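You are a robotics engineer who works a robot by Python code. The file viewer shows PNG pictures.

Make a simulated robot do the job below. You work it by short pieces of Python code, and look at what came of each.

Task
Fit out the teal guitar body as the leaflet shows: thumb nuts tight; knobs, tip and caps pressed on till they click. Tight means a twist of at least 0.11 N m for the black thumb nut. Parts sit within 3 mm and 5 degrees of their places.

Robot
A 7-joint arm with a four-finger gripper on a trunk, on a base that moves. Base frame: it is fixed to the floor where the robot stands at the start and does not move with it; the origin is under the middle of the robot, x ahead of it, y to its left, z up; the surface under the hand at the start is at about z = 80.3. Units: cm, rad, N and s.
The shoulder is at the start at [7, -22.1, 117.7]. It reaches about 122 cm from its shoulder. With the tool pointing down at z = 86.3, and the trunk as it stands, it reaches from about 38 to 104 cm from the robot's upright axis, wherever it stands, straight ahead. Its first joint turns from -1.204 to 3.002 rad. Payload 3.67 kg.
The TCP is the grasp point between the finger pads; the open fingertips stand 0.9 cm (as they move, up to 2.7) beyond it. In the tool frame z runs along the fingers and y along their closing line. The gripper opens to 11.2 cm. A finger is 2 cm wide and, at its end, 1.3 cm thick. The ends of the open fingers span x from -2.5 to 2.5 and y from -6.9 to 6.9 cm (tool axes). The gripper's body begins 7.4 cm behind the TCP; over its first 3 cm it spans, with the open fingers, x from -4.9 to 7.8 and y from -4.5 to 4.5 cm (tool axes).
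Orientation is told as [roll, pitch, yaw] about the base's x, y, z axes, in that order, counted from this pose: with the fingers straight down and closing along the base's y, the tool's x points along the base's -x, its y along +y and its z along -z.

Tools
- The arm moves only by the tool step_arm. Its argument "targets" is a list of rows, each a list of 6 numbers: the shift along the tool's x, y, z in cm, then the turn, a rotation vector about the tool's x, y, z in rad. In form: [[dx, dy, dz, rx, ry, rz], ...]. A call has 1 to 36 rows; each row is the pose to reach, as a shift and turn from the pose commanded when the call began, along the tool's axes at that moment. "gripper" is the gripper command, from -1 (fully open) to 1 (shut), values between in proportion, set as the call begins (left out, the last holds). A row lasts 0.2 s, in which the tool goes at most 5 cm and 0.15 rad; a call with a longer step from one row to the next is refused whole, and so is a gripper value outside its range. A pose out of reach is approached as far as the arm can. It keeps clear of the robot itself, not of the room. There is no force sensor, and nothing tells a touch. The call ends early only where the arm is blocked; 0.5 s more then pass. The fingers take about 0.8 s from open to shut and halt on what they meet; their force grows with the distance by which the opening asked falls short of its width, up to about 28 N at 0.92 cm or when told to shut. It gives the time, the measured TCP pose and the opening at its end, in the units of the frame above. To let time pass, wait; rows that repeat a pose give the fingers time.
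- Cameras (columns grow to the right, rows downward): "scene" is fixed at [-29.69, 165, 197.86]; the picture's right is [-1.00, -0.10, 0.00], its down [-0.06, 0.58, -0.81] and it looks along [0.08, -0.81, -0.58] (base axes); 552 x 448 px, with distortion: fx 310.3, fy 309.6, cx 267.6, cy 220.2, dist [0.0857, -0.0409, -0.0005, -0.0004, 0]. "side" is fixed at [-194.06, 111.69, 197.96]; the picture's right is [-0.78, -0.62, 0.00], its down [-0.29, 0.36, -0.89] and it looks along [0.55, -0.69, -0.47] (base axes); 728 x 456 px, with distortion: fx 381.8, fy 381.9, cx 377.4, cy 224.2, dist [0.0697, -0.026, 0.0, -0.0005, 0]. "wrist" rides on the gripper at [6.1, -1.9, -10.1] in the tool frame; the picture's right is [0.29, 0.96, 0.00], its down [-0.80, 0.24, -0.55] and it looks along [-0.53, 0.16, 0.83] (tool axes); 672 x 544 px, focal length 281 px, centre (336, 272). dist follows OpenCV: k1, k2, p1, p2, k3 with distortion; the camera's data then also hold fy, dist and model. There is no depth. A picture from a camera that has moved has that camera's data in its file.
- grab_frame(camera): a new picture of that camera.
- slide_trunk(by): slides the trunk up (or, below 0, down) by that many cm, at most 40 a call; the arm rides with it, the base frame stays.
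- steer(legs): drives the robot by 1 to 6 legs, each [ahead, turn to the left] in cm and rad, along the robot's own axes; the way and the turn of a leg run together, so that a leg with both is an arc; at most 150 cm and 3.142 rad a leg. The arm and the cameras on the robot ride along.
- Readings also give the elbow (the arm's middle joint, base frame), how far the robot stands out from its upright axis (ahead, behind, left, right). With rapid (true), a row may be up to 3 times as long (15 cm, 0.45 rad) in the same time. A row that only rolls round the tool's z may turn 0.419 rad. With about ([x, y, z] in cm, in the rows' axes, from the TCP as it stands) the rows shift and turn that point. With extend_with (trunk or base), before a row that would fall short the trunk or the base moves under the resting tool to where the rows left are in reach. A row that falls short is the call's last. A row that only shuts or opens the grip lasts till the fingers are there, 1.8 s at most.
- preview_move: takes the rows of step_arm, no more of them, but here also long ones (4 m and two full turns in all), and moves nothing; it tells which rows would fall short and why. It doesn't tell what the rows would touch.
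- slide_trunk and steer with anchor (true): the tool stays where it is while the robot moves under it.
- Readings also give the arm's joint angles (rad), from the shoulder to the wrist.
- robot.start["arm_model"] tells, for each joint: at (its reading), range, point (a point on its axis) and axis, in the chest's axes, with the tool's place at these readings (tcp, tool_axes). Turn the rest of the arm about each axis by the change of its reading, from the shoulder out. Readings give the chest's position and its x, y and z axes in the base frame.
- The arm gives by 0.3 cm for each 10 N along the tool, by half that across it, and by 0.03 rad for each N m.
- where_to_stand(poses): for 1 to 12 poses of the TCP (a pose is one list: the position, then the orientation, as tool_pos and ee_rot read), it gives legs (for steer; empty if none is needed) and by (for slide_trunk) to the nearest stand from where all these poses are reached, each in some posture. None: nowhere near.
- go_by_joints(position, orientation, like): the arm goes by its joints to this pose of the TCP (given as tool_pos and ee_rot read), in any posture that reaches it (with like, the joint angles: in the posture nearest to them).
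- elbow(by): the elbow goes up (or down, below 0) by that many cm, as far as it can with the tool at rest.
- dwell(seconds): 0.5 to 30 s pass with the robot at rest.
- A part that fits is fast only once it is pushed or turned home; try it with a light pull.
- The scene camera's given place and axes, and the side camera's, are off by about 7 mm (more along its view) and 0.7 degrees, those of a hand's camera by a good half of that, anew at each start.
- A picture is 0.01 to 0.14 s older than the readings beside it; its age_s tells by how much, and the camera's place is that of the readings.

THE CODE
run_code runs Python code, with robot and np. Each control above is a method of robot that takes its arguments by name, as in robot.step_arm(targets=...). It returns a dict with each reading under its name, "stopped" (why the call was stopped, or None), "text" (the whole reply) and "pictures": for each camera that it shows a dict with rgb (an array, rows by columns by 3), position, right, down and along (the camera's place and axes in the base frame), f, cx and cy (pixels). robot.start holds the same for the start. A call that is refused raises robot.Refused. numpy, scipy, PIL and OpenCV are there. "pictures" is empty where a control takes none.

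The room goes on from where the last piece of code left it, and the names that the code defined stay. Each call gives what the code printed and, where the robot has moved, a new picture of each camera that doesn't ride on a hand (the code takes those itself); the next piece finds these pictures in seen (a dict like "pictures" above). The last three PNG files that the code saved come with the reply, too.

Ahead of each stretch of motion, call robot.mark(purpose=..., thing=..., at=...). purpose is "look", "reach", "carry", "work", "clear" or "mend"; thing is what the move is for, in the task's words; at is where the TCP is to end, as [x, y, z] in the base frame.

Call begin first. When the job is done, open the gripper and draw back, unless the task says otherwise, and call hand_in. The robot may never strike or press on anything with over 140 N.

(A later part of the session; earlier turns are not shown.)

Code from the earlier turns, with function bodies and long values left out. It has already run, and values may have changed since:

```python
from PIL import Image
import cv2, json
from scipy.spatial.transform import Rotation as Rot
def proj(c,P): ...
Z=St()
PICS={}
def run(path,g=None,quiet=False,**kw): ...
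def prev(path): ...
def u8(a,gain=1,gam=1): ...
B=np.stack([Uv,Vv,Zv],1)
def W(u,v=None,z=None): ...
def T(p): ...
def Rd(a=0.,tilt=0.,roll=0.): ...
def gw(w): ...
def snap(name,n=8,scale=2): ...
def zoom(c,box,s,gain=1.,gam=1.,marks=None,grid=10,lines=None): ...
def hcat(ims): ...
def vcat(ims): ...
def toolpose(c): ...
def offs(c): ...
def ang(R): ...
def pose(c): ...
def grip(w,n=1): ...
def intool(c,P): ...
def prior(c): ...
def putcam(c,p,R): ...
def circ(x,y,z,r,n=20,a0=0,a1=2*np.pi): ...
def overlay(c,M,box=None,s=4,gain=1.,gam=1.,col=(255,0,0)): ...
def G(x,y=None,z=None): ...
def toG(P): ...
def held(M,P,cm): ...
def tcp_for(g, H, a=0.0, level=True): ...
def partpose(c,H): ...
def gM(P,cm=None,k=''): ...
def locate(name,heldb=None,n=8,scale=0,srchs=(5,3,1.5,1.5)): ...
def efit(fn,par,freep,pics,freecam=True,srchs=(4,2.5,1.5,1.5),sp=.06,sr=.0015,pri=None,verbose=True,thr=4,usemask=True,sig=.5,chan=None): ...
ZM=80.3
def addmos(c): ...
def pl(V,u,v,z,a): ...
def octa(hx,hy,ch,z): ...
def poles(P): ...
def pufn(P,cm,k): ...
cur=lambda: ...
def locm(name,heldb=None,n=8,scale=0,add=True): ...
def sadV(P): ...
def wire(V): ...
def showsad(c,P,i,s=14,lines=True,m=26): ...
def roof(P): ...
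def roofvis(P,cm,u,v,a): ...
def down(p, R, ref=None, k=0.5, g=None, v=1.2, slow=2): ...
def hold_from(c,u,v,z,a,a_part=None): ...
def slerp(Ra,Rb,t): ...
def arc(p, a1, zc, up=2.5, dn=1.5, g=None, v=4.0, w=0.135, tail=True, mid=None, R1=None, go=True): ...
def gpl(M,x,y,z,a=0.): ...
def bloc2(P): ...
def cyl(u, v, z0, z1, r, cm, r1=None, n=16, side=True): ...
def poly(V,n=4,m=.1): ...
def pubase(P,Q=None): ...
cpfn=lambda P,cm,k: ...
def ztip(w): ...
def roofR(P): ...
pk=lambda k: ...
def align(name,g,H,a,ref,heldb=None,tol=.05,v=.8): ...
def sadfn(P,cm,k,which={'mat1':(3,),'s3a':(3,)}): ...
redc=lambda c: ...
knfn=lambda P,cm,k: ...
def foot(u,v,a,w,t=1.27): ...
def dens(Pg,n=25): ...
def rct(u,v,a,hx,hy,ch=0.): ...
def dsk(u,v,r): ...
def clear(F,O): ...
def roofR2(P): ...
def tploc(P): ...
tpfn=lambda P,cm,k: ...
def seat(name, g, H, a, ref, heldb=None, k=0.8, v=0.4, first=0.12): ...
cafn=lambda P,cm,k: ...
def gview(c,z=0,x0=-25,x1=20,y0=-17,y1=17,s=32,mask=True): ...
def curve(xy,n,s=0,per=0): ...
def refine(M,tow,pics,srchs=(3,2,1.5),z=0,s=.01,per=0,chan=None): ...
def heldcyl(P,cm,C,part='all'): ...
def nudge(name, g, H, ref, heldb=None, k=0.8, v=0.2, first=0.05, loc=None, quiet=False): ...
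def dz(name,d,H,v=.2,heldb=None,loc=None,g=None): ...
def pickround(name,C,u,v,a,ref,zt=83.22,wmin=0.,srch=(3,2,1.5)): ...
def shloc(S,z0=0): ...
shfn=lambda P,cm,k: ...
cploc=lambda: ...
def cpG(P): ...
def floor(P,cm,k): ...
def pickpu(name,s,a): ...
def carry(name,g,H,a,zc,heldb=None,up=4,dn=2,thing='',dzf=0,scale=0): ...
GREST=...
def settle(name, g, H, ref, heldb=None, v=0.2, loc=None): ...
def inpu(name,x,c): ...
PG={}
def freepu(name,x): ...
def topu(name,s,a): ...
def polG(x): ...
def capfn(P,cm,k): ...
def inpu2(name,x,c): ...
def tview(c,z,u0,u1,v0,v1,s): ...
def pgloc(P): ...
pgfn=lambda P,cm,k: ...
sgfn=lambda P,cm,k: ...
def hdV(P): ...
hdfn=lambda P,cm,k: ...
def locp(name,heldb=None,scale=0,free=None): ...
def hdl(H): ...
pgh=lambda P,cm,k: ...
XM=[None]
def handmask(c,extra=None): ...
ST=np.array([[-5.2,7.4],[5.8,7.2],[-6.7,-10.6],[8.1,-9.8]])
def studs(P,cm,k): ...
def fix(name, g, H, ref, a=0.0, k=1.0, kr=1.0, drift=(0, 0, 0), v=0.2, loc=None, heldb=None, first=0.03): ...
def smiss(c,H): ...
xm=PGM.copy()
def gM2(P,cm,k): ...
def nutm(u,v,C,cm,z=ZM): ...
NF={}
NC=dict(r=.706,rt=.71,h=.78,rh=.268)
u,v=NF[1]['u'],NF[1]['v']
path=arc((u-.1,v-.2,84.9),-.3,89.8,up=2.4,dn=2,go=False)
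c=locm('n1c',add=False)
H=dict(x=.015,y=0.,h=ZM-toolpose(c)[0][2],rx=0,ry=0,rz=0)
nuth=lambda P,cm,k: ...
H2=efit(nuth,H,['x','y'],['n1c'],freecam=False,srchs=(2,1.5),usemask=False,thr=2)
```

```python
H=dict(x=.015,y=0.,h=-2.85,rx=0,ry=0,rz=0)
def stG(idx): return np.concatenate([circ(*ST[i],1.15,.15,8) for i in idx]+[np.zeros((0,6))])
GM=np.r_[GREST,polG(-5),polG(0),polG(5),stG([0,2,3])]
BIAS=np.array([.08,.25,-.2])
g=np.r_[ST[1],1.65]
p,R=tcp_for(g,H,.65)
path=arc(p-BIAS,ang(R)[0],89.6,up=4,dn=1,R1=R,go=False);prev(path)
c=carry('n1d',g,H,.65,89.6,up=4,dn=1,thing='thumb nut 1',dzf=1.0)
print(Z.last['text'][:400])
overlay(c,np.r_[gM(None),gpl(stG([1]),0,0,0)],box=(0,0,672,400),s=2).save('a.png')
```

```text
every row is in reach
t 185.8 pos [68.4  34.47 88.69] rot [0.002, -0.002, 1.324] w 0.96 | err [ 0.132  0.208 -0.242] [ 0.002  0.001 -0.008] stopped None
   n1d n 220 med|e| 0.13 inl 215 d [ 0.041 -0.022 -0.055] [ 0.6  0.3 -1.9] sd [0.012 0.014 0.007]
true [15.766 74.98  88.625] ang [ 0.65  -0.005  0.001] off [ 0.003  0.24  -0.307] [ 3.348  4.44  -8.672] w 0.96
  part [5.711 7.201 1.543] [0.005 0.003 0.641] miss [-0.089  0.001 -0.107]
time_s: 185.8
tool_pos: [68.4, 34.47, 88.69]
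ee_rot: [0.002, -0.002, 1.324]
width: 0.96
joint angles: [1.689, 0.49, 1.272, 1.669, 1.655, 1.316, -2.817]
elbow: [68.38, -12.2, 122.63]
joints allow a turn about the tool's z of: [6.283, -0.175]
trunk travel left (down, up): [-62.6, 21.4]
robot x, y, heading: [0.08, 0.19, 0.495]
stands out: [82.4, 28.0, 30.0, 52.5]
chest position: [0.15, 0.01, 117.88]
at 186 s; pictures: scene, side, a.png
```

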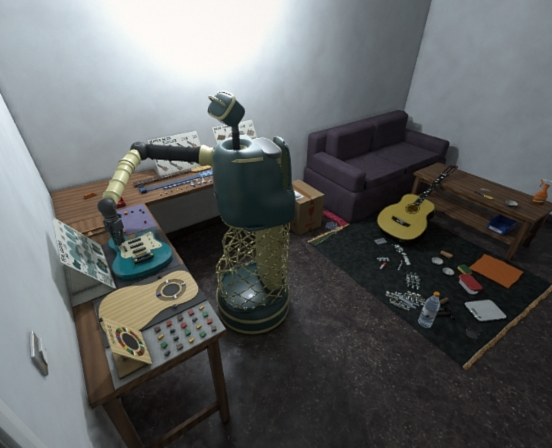

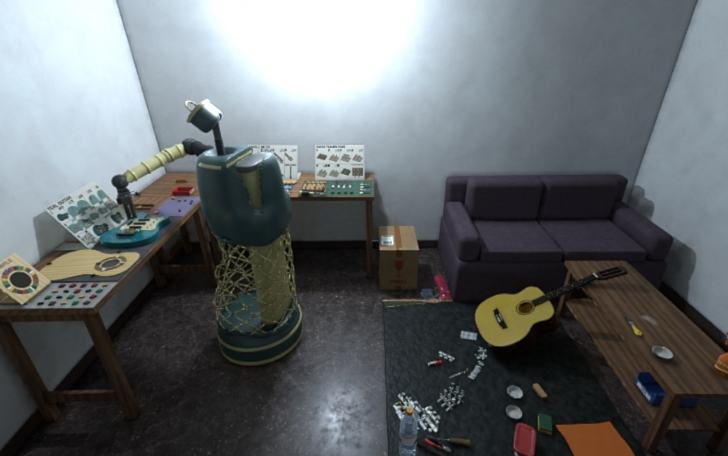

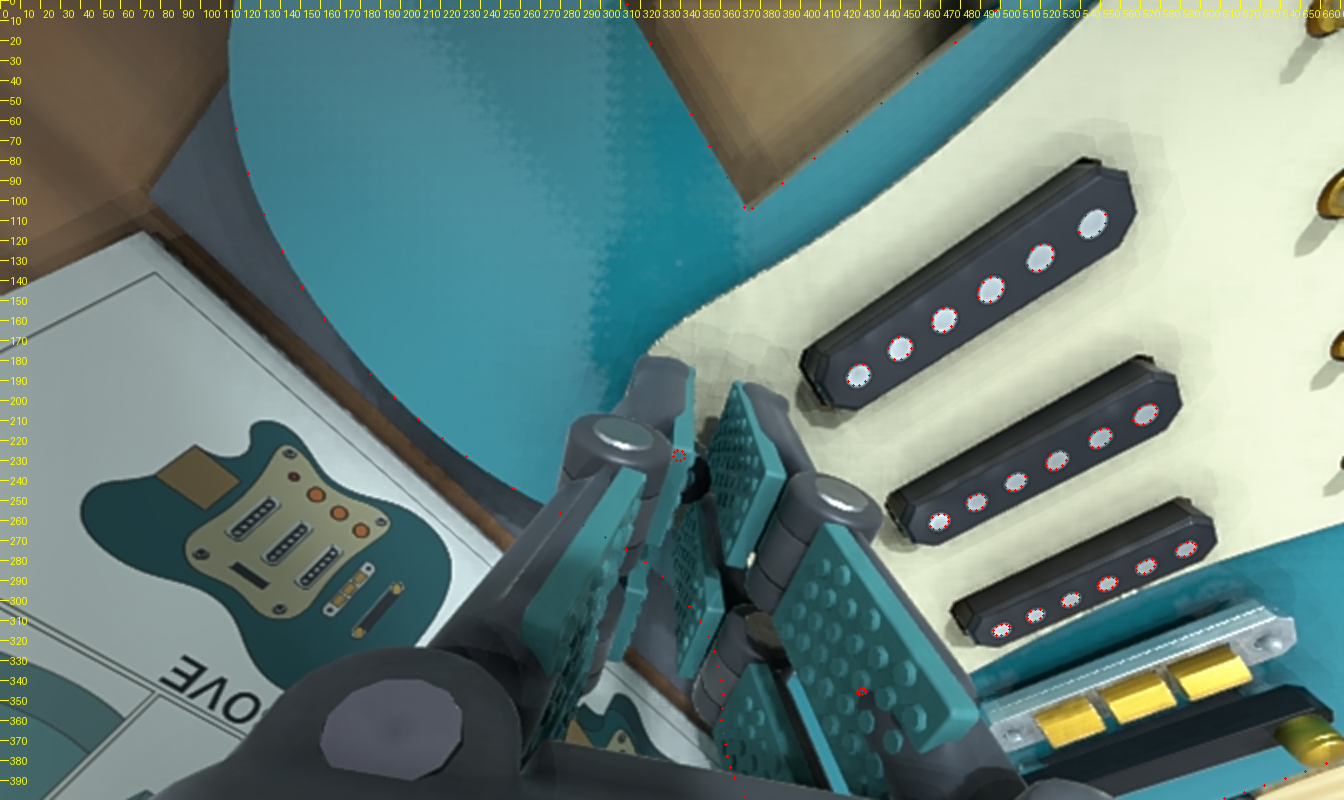

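```python
c=nudge('n1e',np.r_[ST[1],.9],H,PICS['n1d'],k=.8,v=.2)
print(T(offs(c)[0]))
```

```text
n1e n 216 med|e| 0.13 inl 211 d [-0.004 -0.11  -0.037] [ 0.4  0.5 -1.9] sd [0.012 0.013 0.007]
true [15.885 74.948 87.911] ang [ 0.65  -0.004  0.002] off [ 0.051  0.208 -0.378] [ 2.137  4.047 -8.906] w 0.96
  part [5.831 7.164 0.829] [0.003 0.003 0.641] miss [ 0.031 -0.036 -0.071]
[ 0.051  0.208 -0.378]
at 187 s; pictures: scene, side
```

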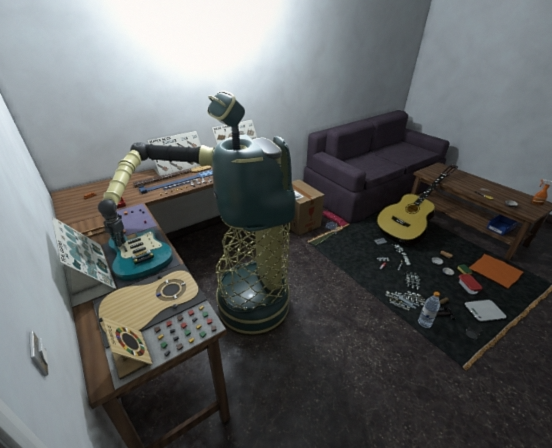

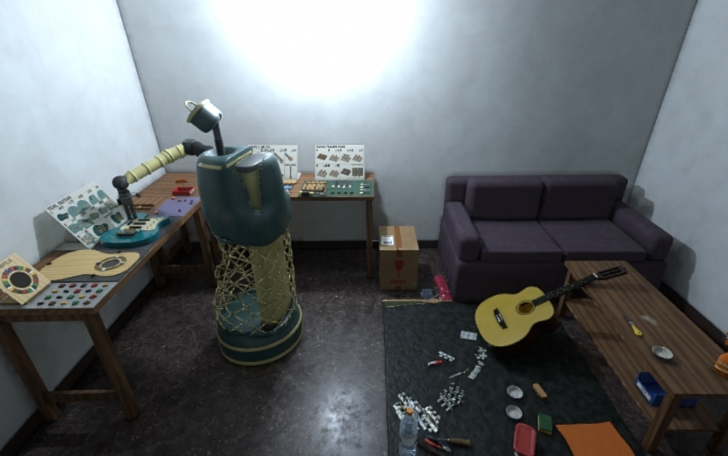

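```python
c=nudge('n1f',np.r_[ST[1],.45],H,PICS['n1e'],k=.7,v=.15)
print(T(offs(c)[0]))
```

```text
n1f n 217 med|e| 0.13 inl 208 d [ 0.017 -0.005 -0.105] [ 1.5  0.5 -0.8] sd [0.012 0.013 0.007]
true [15.862 74.992 87.634] ang [ 0.651 -0.005  0.002] off [ 0.05   0.228 -0.275] [ 2.773  4.717 -8.182] w 0.96
  part [5.806 7.211 0.553] [0.004 0.004 0.642] miss [0.006 0.011 0.103]
[ 0.05   0.228 -0.275]
at 188 s; pictures: scene, side
```

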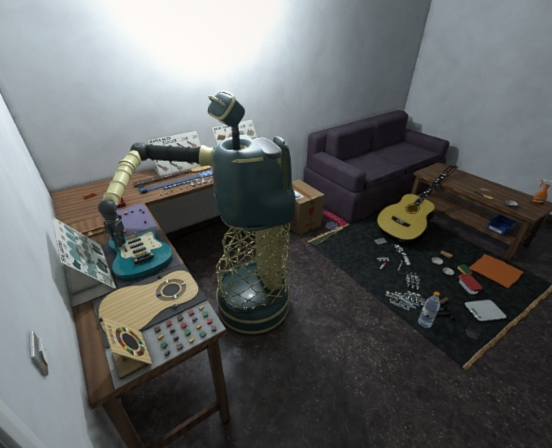

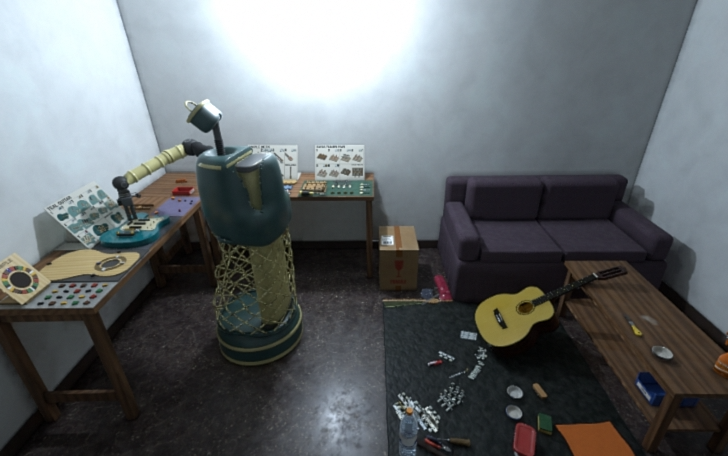

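```python
def roll(da,step=.36,dzz=0.,g=None):
    # da > 0: clockwise from above
    n=max(1,int(np.ceil(abs(da)/step)));p=Z.p+[0,0,dzz];R0=Z.R
    rows=([(p,R0)] if dzz else [])+[(p,R0@Rot.from_rotvec([0,0,da*(i+1)/n]).as_matrix()) for i in range(n)]
    r=run(rows,quiet=True,g=g);Z.a-=da;return r
def rep(name,H):
    c=locate(name);q,rv=partpose(c,H);dp,dR=offs(c)
    print('  a',round(Z.a,2),'part',q,'lag',(Rot.from_matrix(dR).as_rotvec()[2]*1000).round(1),'offz',round(dp[2],3),'w',c['read']['width'],'j7',c['read'].get('joint_angles',c['read'].get('joints')));return c
robot.mark(purpose='work',thing='thumb nut 1 (tighten)',at=list(map(float,G(*ST[1],.35+2.85))))
roll(1.2,dzz=-.1);c=rep('n1g',H)
print(c['read'].keys())
overlay(c,np.r_[gM(None)],box=(0,0,672,400),s=2).save('a.png')
```

```text
n1g n 139 med|e| 0.13 inl 131 d [ 0.037 -0.033 -0.057] [ 0.5  0.8 -0.8] sd [0.011 0.01  0.007]
true [15.865 75.004 87.624] ang [-0.547 -0.004 -0.003] off [ 0.052  0.239 -0.186] [ 1.654 -4.122 -6.06 ] w 0.96
  a -0.54 part [5.835 7.202 0.542] lag -6.1 offz -0.186 w 0.96 j7 None
dict_keys(['stopped', 'text', 'time_s', 'tool_pos', 'ee_rot', 'width', 'joint angles', 'elbow', "joints allow a turn about the tool's z of", 'trunk travel left (down, up)', 'robot x, y, heading', 'stands out', 'chest position', 'chest axes'])
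at 190 s; pictures: scene, side, a.png
```

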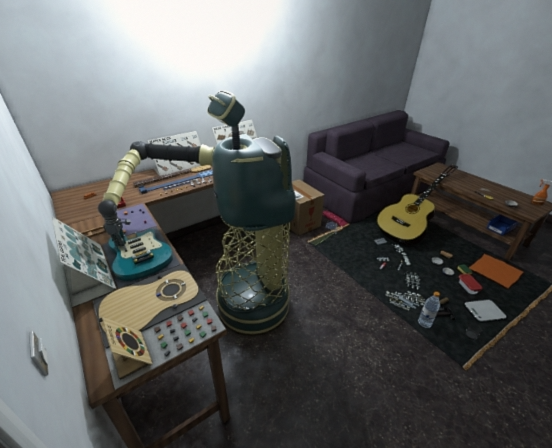

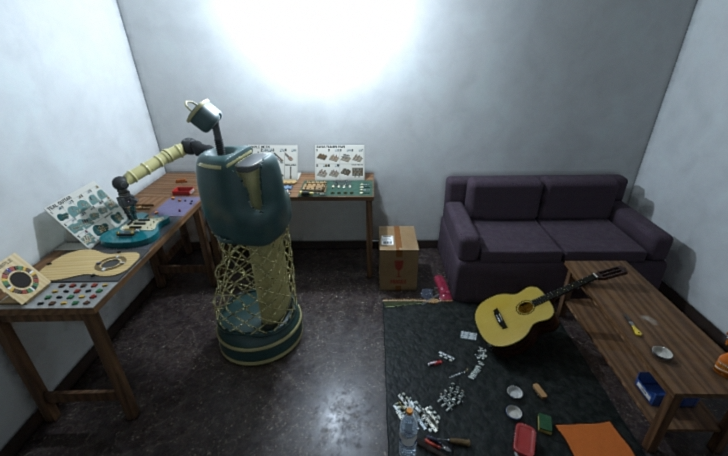

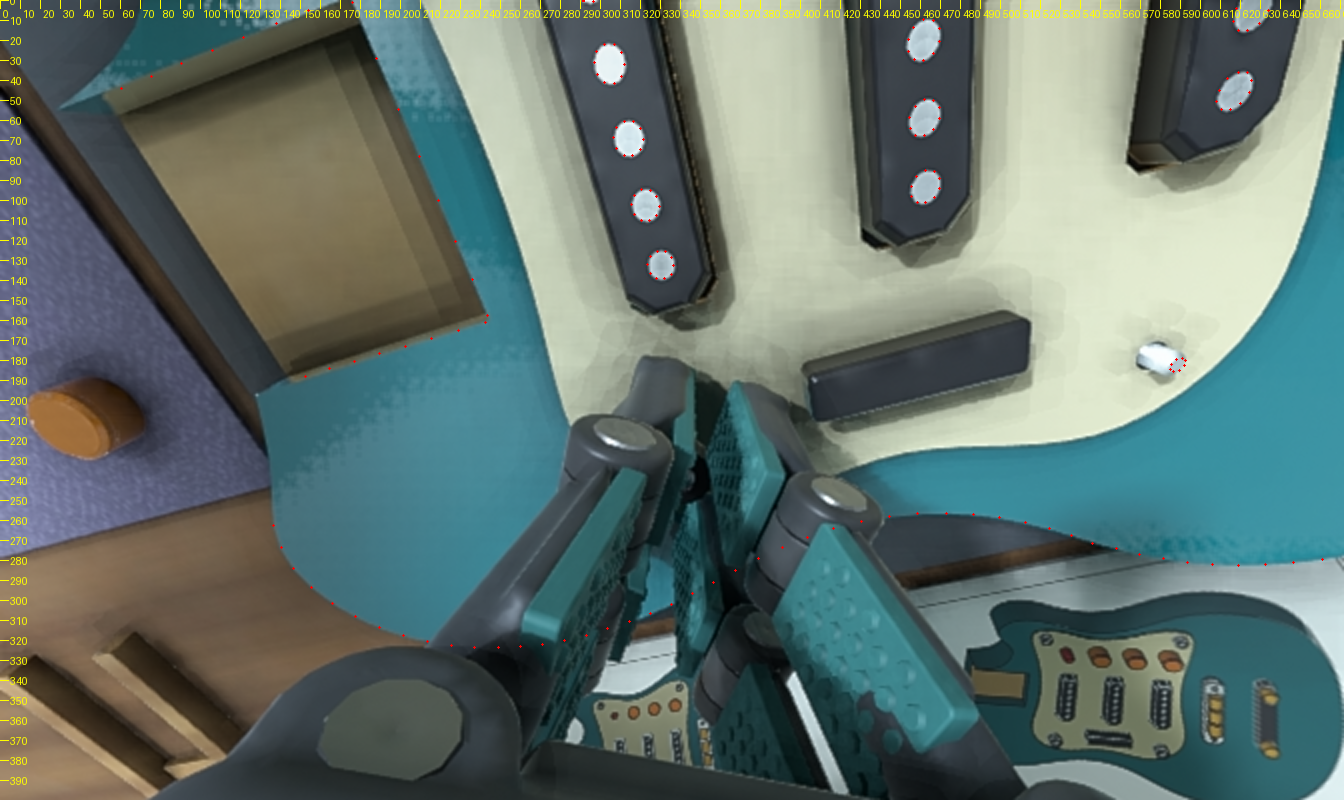

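```python
def rep(name,H):
    c=locate(name);q,rv=partpose(c,H);dp,dR=offs(c)
    print('  a',round(Z.a,2),'part',q,'lag',(Rot.from_matrix(dR).as_rotvec()[2]*1000).round(1),'offz',round(dp[2],3),'w',c['read']['width'],'j',c['read']['joint angles']);return c
roll(1.44);c=rep('n1h',H)
hcat([zoom(PICS[k],(320,205,370,265),8,gain=2.5,gam=.6) for k in['n1d','n1f','n1g','n1h']]).save('a.png')
```

```text
n1h n 177 med|e| 0.21 inl 165 d [-0.091  0.044 -0.032] [-1.6 -0.9 -0.7] sd [0.014 0.01  0.011]
true [15.876 75.007 87.617] ang [-1.99  -0.006 -0.004] off [ 0.064  0.243 -0.192] [-5.581 -3.674 -8.621] w 0.91
  a -1.98 part [5.826 7.179 0.535] lag -8.6 offz -0.192 w 0.91 j [1.731, 0.468, 1.189, 1.662, 1.693, 1.255, -0.183]
at 191 s; pictures: scene, side, a.png
```

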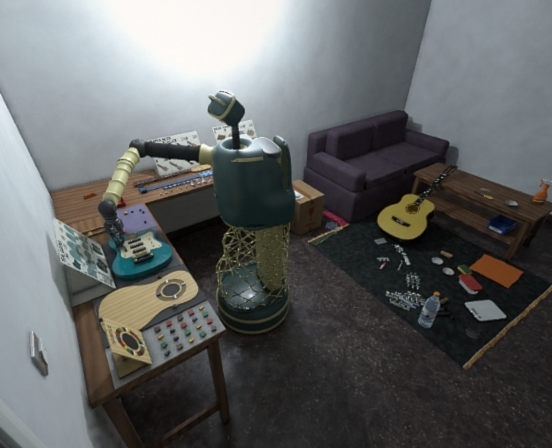

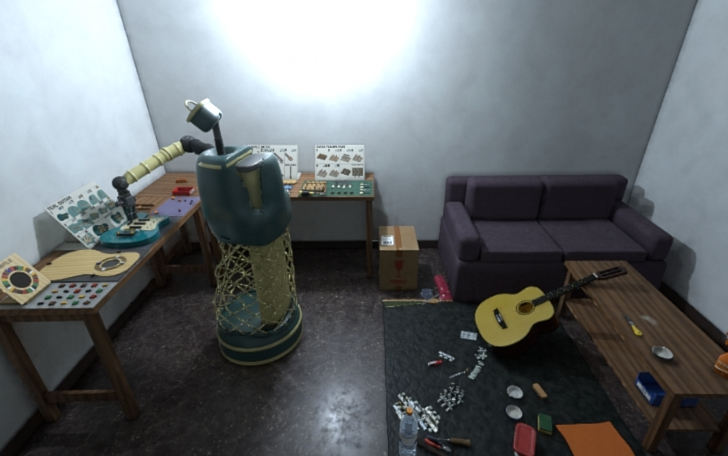

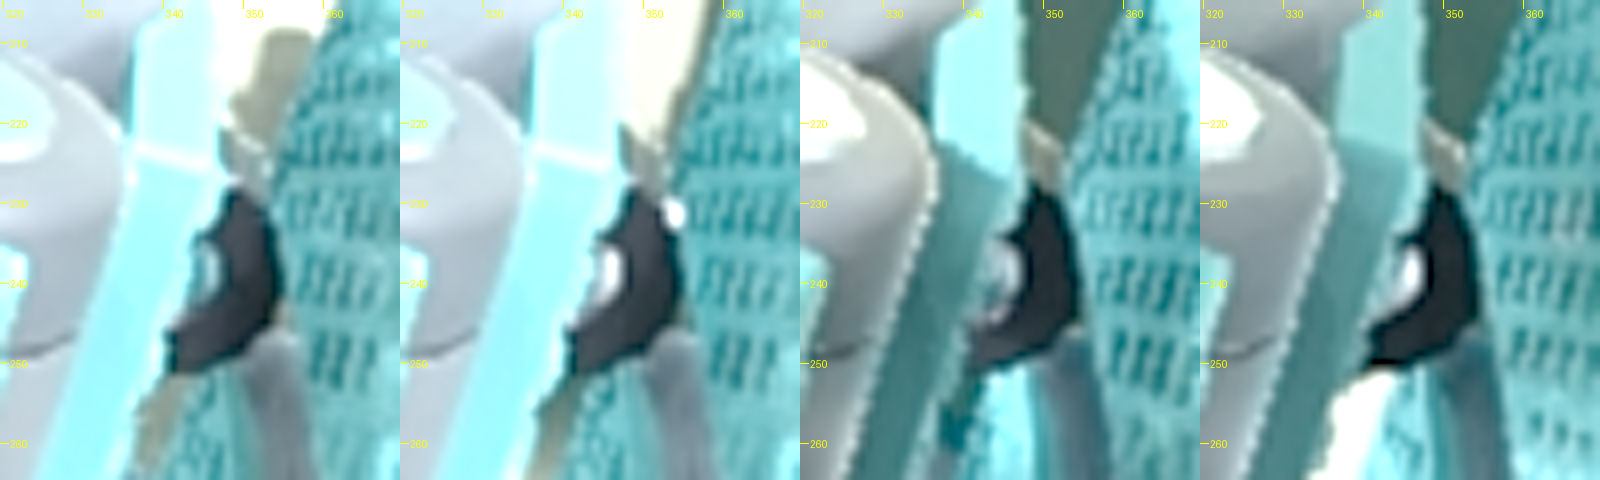

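```python
roll(1.44);c=rep('n1i',H)
hcat([zoom(PICS[k],(320,205,370,265),8,gain=2.5,gam=.6) for k in['n1f','n1g','n1h','n1i']]).save('a.png')
overlay(c,np.r_[gM(None)],box=(0,0,672,400),s=2).save('b.png')
```

```text
n1i n 129 med|e| 0.18 inl 115 d [ 0.042  0.047 -0.108] [-0.2  2.4 -0.1] sd [0.01  0.017 0.014]
true [15.889 74.972 87.594] ang [-3.425 -0.003 -0.005] off [ 0.076  0.207 -0.216] [-0.989  5.671 -4.074] w 0.91
  a -3.42 part [5.804 7.175 0.512] lag -4.1 offz -0.216 w 0.91 j [1.772, 0.457, 1.133, 1.665, 1.73, 1.21, 1.248]
at 192 s; pictures: scene, side, a.png, b.png
```

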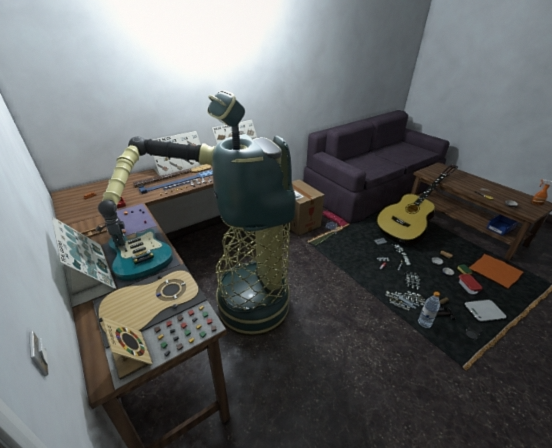

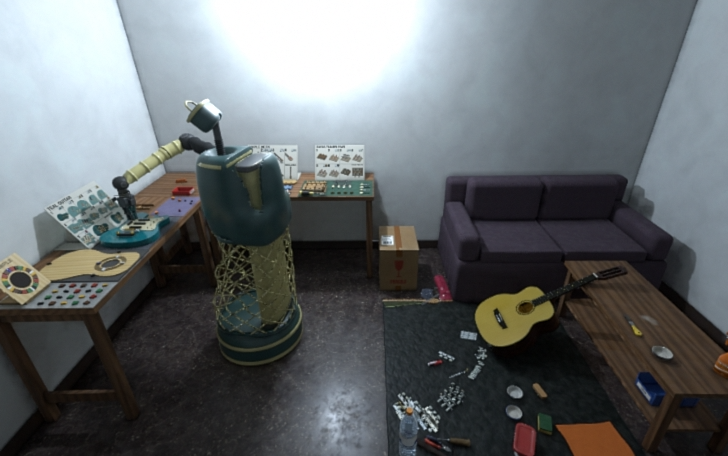

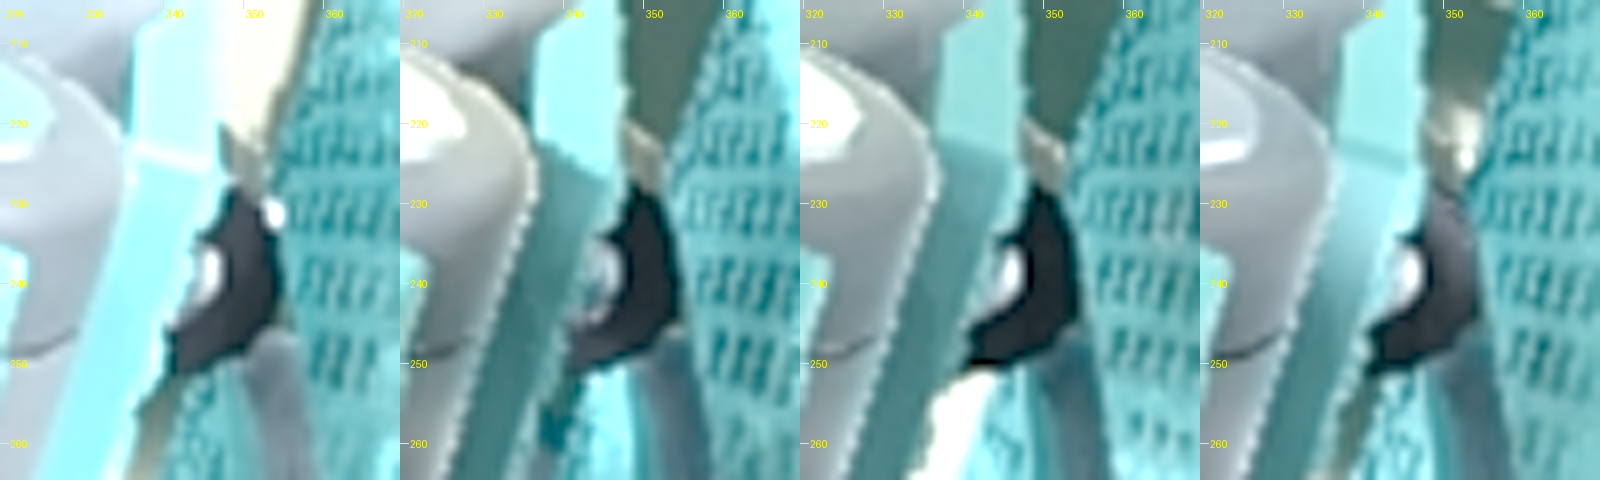

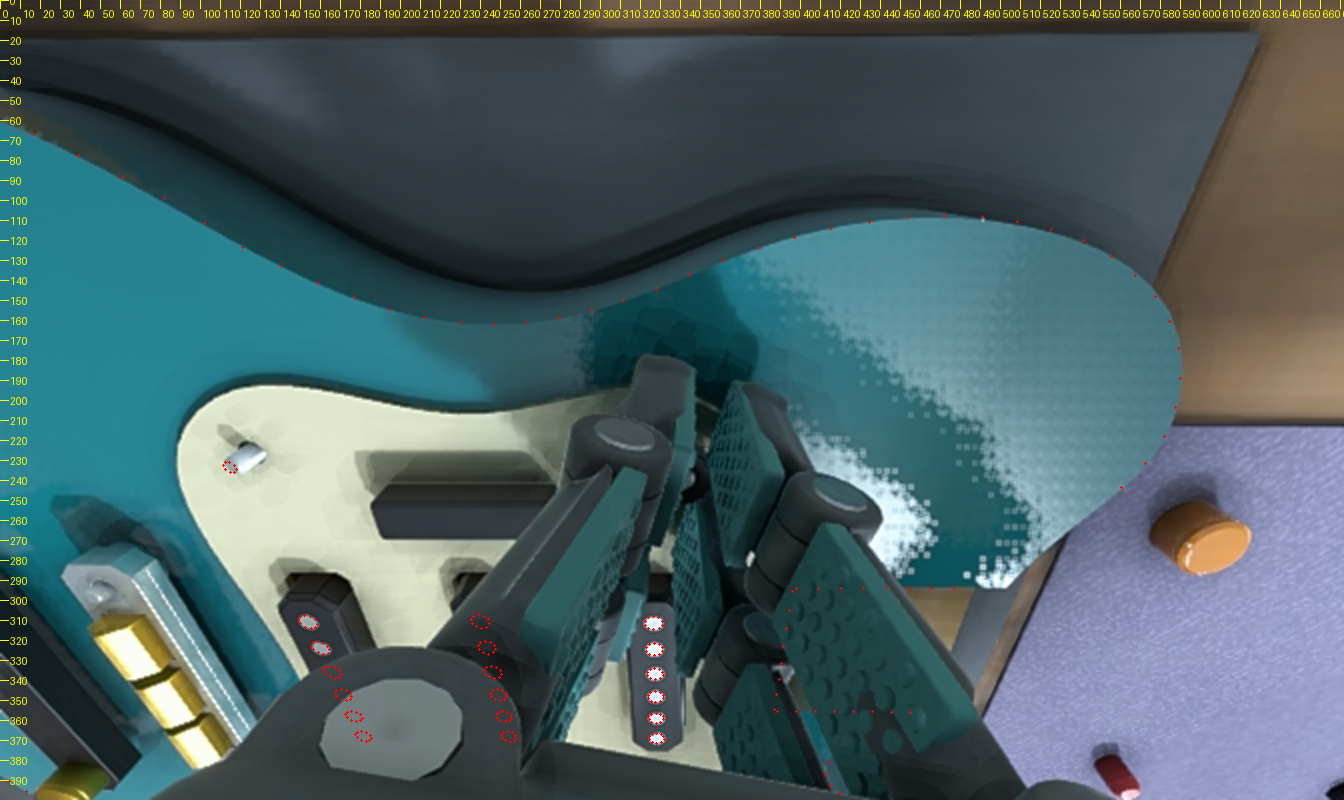

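```python
roll(1.5,step=.38);c=rep('n1j',H)
hcat([zoom(PICS[k],(320,205,370,265),8,gain=2.5,gam=.6) for k in['n1g','n1h','n1i','n1j']]).save('a.png')
overlay(c,np.r_[gM(None)],box=(0,0,672,400),s=2).save('b.png')
print(Z.last['text'][:300])
```

```text
n1j n 137 med|e| 0.25 inl 126 d [-0.061  0.042 -0.082] [ 0.1 -0.1 -1. ] sd [0.012 0.018 0.012]
true [15.884 74.986 87.575] ang [ 1.348 -0.005 -0.001] off [ 0.072  0.222 -0.235] [  2.327   4.392 -14.402] w 0.91
  a -4.92 part [5.821 7.209 0.493] lag -14.4 offz -0.235 w 0.91 j [1.836, 0.428, 1.042, 1.665, 1.792, 1.141, 2.742]
time_s: 193.7
tool_pos: [68.56, 34.24, 87.68]
ee_rot: [0.0, -0.004, 2.024]
width: 0.91
joint angles: [1.836, 0.428, 1.042, 1.665, 1.792, 1.141, 2.742]
elbow: [67.53, -9.86, 128.85]
joints allow a turn about the tool's z of: [0.873, -5.76]
trunk travel left (down, up): [-62.6, 21.4]
robot x, y, headi
at 194 s; pictures: scene, side, a.png, b.png
```

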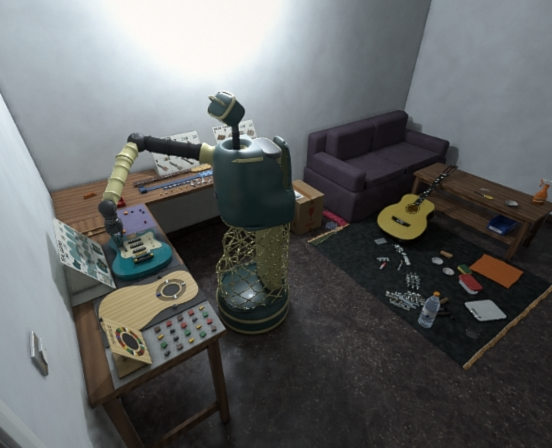

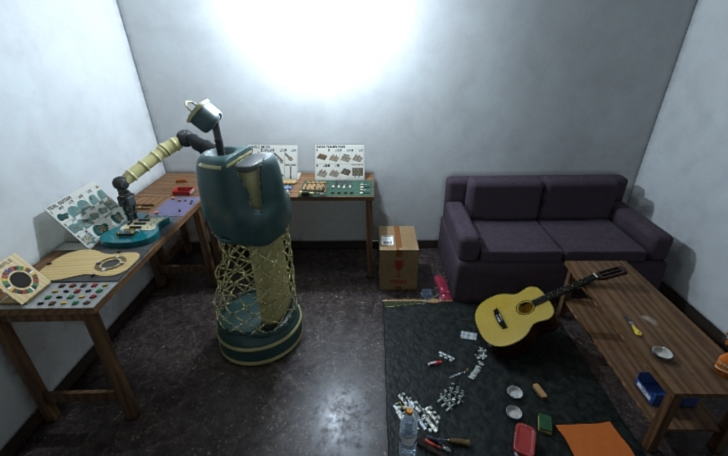

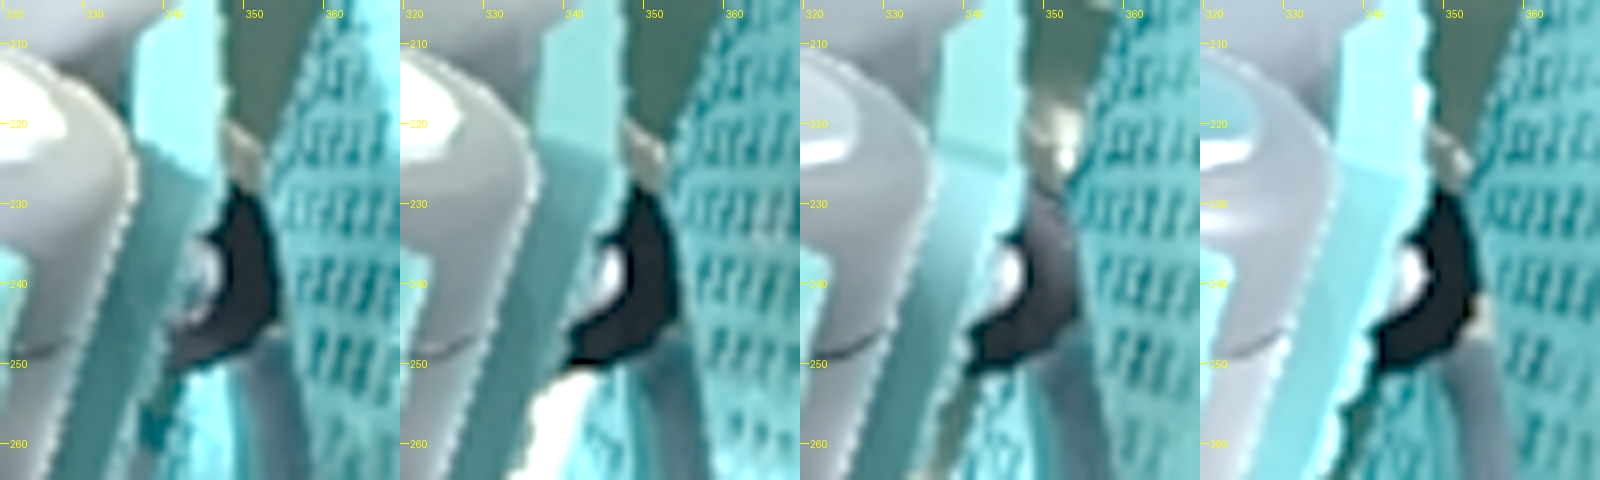

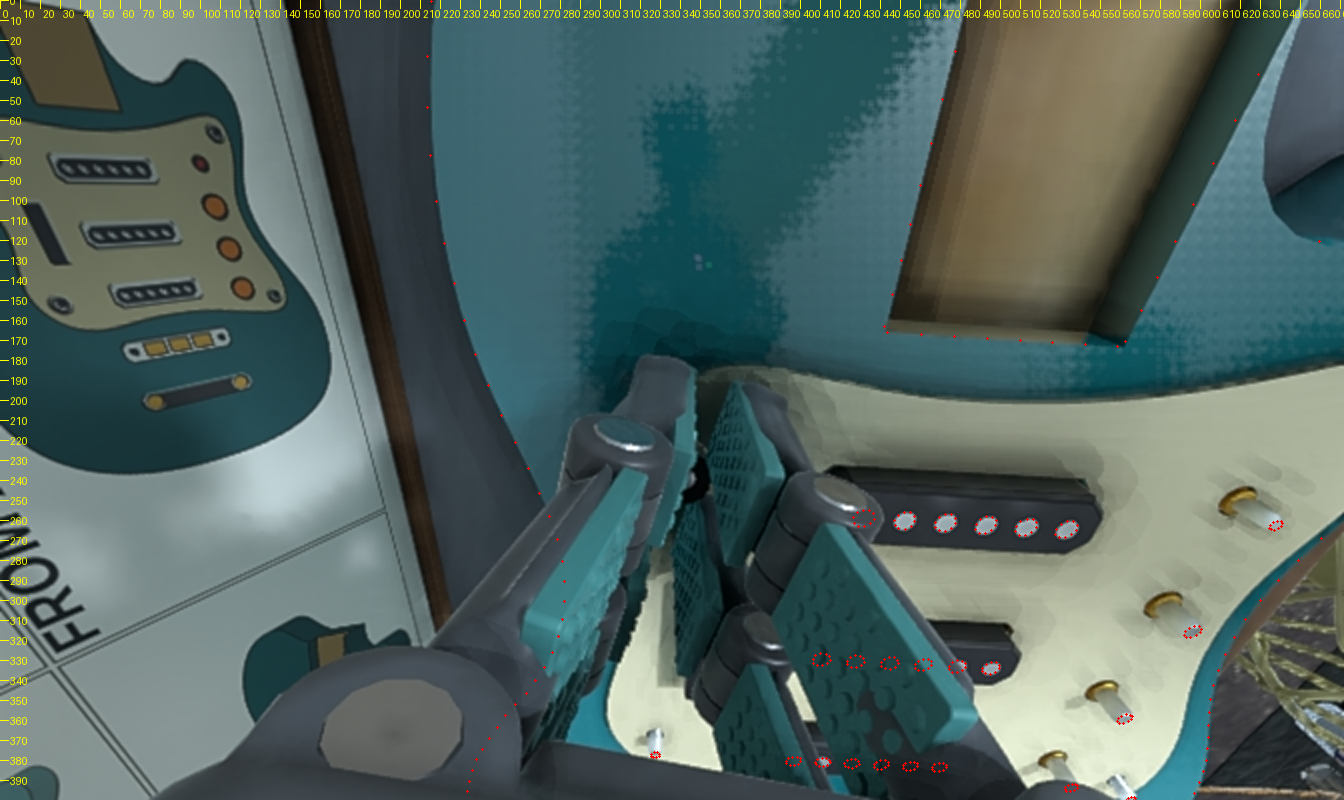

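```python
def relyaw(k0,k1):
    p0,R0=toolpose(PICS[k0]);p1,R1=toolpose(PICS[k1]);return T(p1-p0),(Rot.from_matrix(R1@R0.T).as_rotvec()@B*1000).round(1)
grip(1.55);c=rep('n1k',H);print('spring-back',relyaw('n1j','n1k'))
hcat([zoom(PICS[k],(315,205,375,265),10,gain=2.5,gam=.6) for k in['n1j','n1k']]).save('a.png')
```

```text
t 194.5 pos [68.72 34.27 87.52] rot [0.001, -0.005, 2.029] w 1.55 | err [ 0.401  0.031 -0.29 ] [ 0.004  0.003 -0.006] stopped None
   n1k n 130 med|e| 0.21 inl 114 d [-0.006  0.017 -0.044] [ 0.8 -1.3 -2.5] sd [0.012 0.018 0.012]
true [15.984 75.103 87.498] ang [ 1.352 -0.004 -0.   ] off [ 0.171  0.338 -0.312] [  1.193   4.074 -10.158] w 1.55
  a -4.92 part [5.922 7.321 0.416] lag -10.2 offz -0.312 w 1.55 j [1.834, 0.428, 1.042, 1.663, 1.794, 1.141, 2.733]
spring-back (array([ 0.1  ,  0.116, -0.077]), array([-1.1, -0.3,  4.2]))
at 194 s; pictures: scene, side, a.png
```

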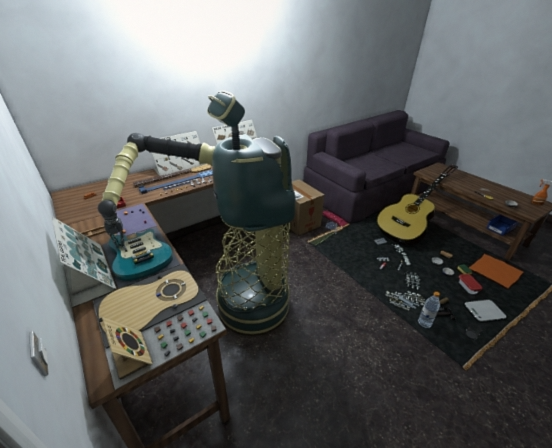

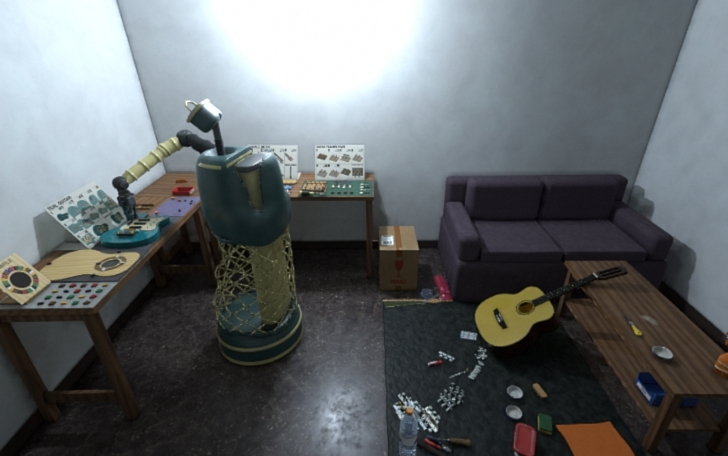

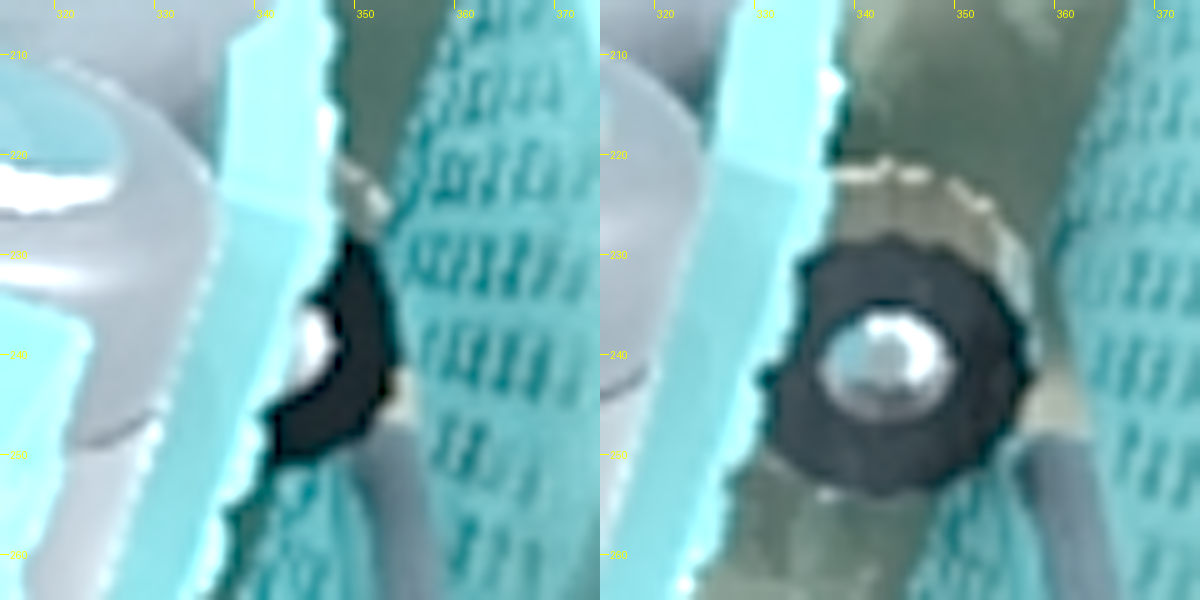

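```python
def nutg(x,y,z,cm,foot=True):
    L=[gpl(circ(x,y,z+NC['h'],NC['rt'],32),0,0,0)]
    if foot:
        d=toG(cm['position'])[:2]-[x,y];ph=np.arctan2(d[1],d[0]);L.append(gpl(circ(x,y,z,NC['r'],10,ph-1.1,ph+1.1),0,0,0))
    return np.concatenate(L)
c=PICS['n1k']
P=efit(lambda P,cm,k:nutg(P['x'],P['y'],P['z'],cm,False),dict(x=5.8,y=7.2,z=.47),['x','y'],['n1k'],freecam=False,srchs=(2,1.5,1.),usemask=False)
P2=efit(lambda P,cm,k:nutg(P['x'],P['y'],P['z'],cm,False),dict(x=5.8,y=7.2,z=.47),['z','y'],['n1k'],freecam=False,srchs=(2,1.5,1.),usemask=False)
a=overlay(c,np.r_[nutg(P['x'],P['y'],P['z'],c),gpl(circ(P['x'],P['y'],1.15,.15,8),0,0,0),gpl(circ(P['x'],P['y'],P['z']+NC['h'],NC['rh'],12),0,0,0)],box=(320,212,370,262),s=14,gain=1.6,gam=.7)
# pickguard outline in its own axes from the pictures taken in the hand
m0=((PICS['g4']['f32'][...,1]>PICS['g4']['f32'][...,0]-3)&(PICS['g4']['f32'][...,1]>60)).astype(np.uint8)
ims=[]
for k in['n1g','n1h','n1i','n1j']:
    im,m=gview(PICS[k],.33,-10,11,-13,11,20);ims.append(Image.fromarray(u8(im*m[...,None],1,1)))
a.save('a.png');hcat(ims).save('b.png')
```

```text
x=5.845(0.008) y=7.197(0.009)
   n1k n 29 med|e| 0.2 inl 27
z=0.392(0.015) y=7.186(0.009)
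   n1k n 29 med|e| 0.23 inl 28
at 194 s; pictures: a.png, b.png
```

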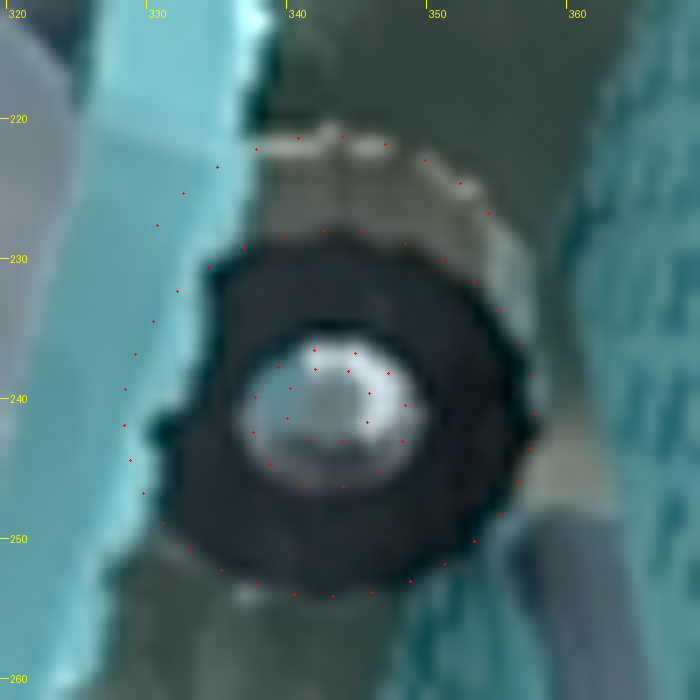

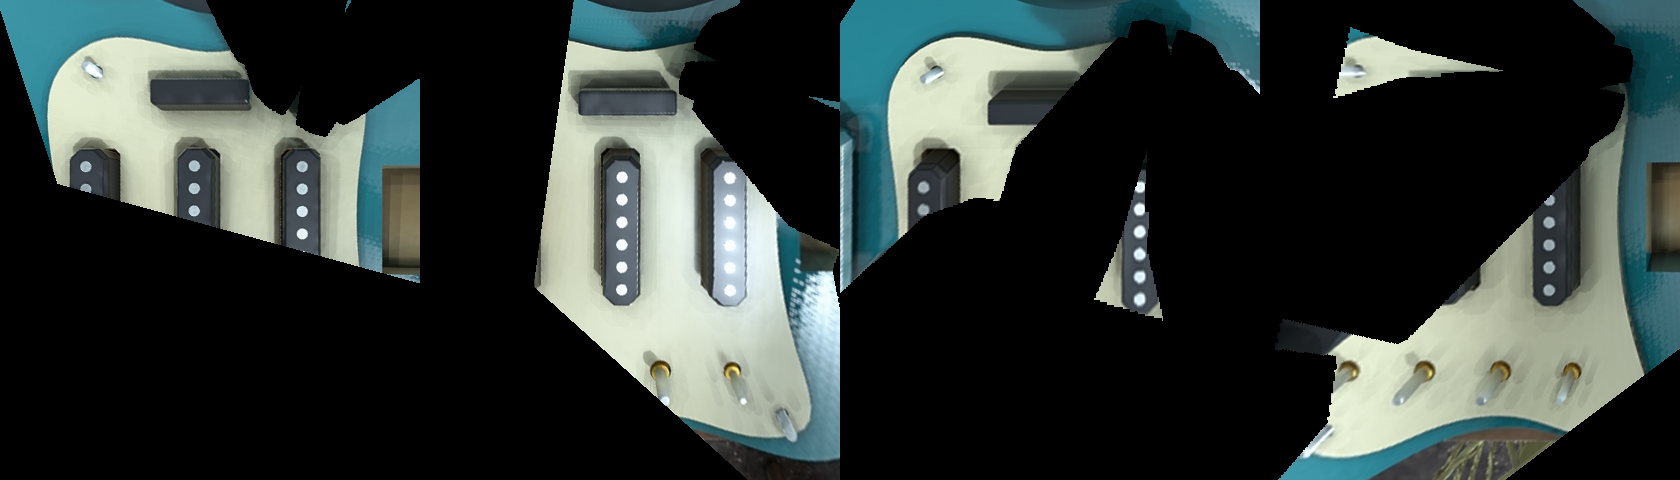

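```python
def radial(c,fnpt,th,r0=.71,rs=np.arange(-.14,.141,.01),chan=None):
    P=fnpt(np.repeat(th,len(rs)),np.tile(r0+rs,len(th)));uv=proj(c,P).reshape(len(th),len(rs),2).astype(np.float32)
    return cv2.remap(c['f32'].astype(np.float32),uv[...,0],uv[...,1],cv2.INTER_CUBIC)
th=np.arange(0,360,1.5)*np.pi/180
rows=[]
for k in['s3b','c1b','c1a']:
    f=lambda t,r:W(np.c_[NF[1]['u']+r*np.cos(t),NF[1]['v']+r*np.sin(t),0*t+ZM+.78])
    rows.append(radial(PICS[k],f,th).transpose(1,0,2))
def hf(c,H): 
    return lambda t,r:held(np.c_[r*np.cos(t),r*np.sin(t),0*t+NC['h'],0*t,0*t,0*t],H,c)[:,:3]
for k in['n1c','n1d','n1f','n1g','n1h','n1i','n1j']:
    rows.append(radial(PICS[k],hf(PICS[k],H),th).transpose(1,0,2))
c=PICS['n1k'];rows.append(radial(c,lambda t,r:G(np.c_[5.845+r*np.cos(t+ang(toolpose(c)[1])[0]),7.197+r*np.sin(t+ang(toolpose(c)[1])[0]),0*t+.47+.78]),th).transpose(1,0,2))
vcat([Image.fromarray(u8(cv2.resize(r,None,fx=6,fy=3.5,interpolation=cv2.INTER_CUBIC),1.8,.6)) for r in rows]).save('a.png')
```

```text
at 194 s; pictures: a.png
```

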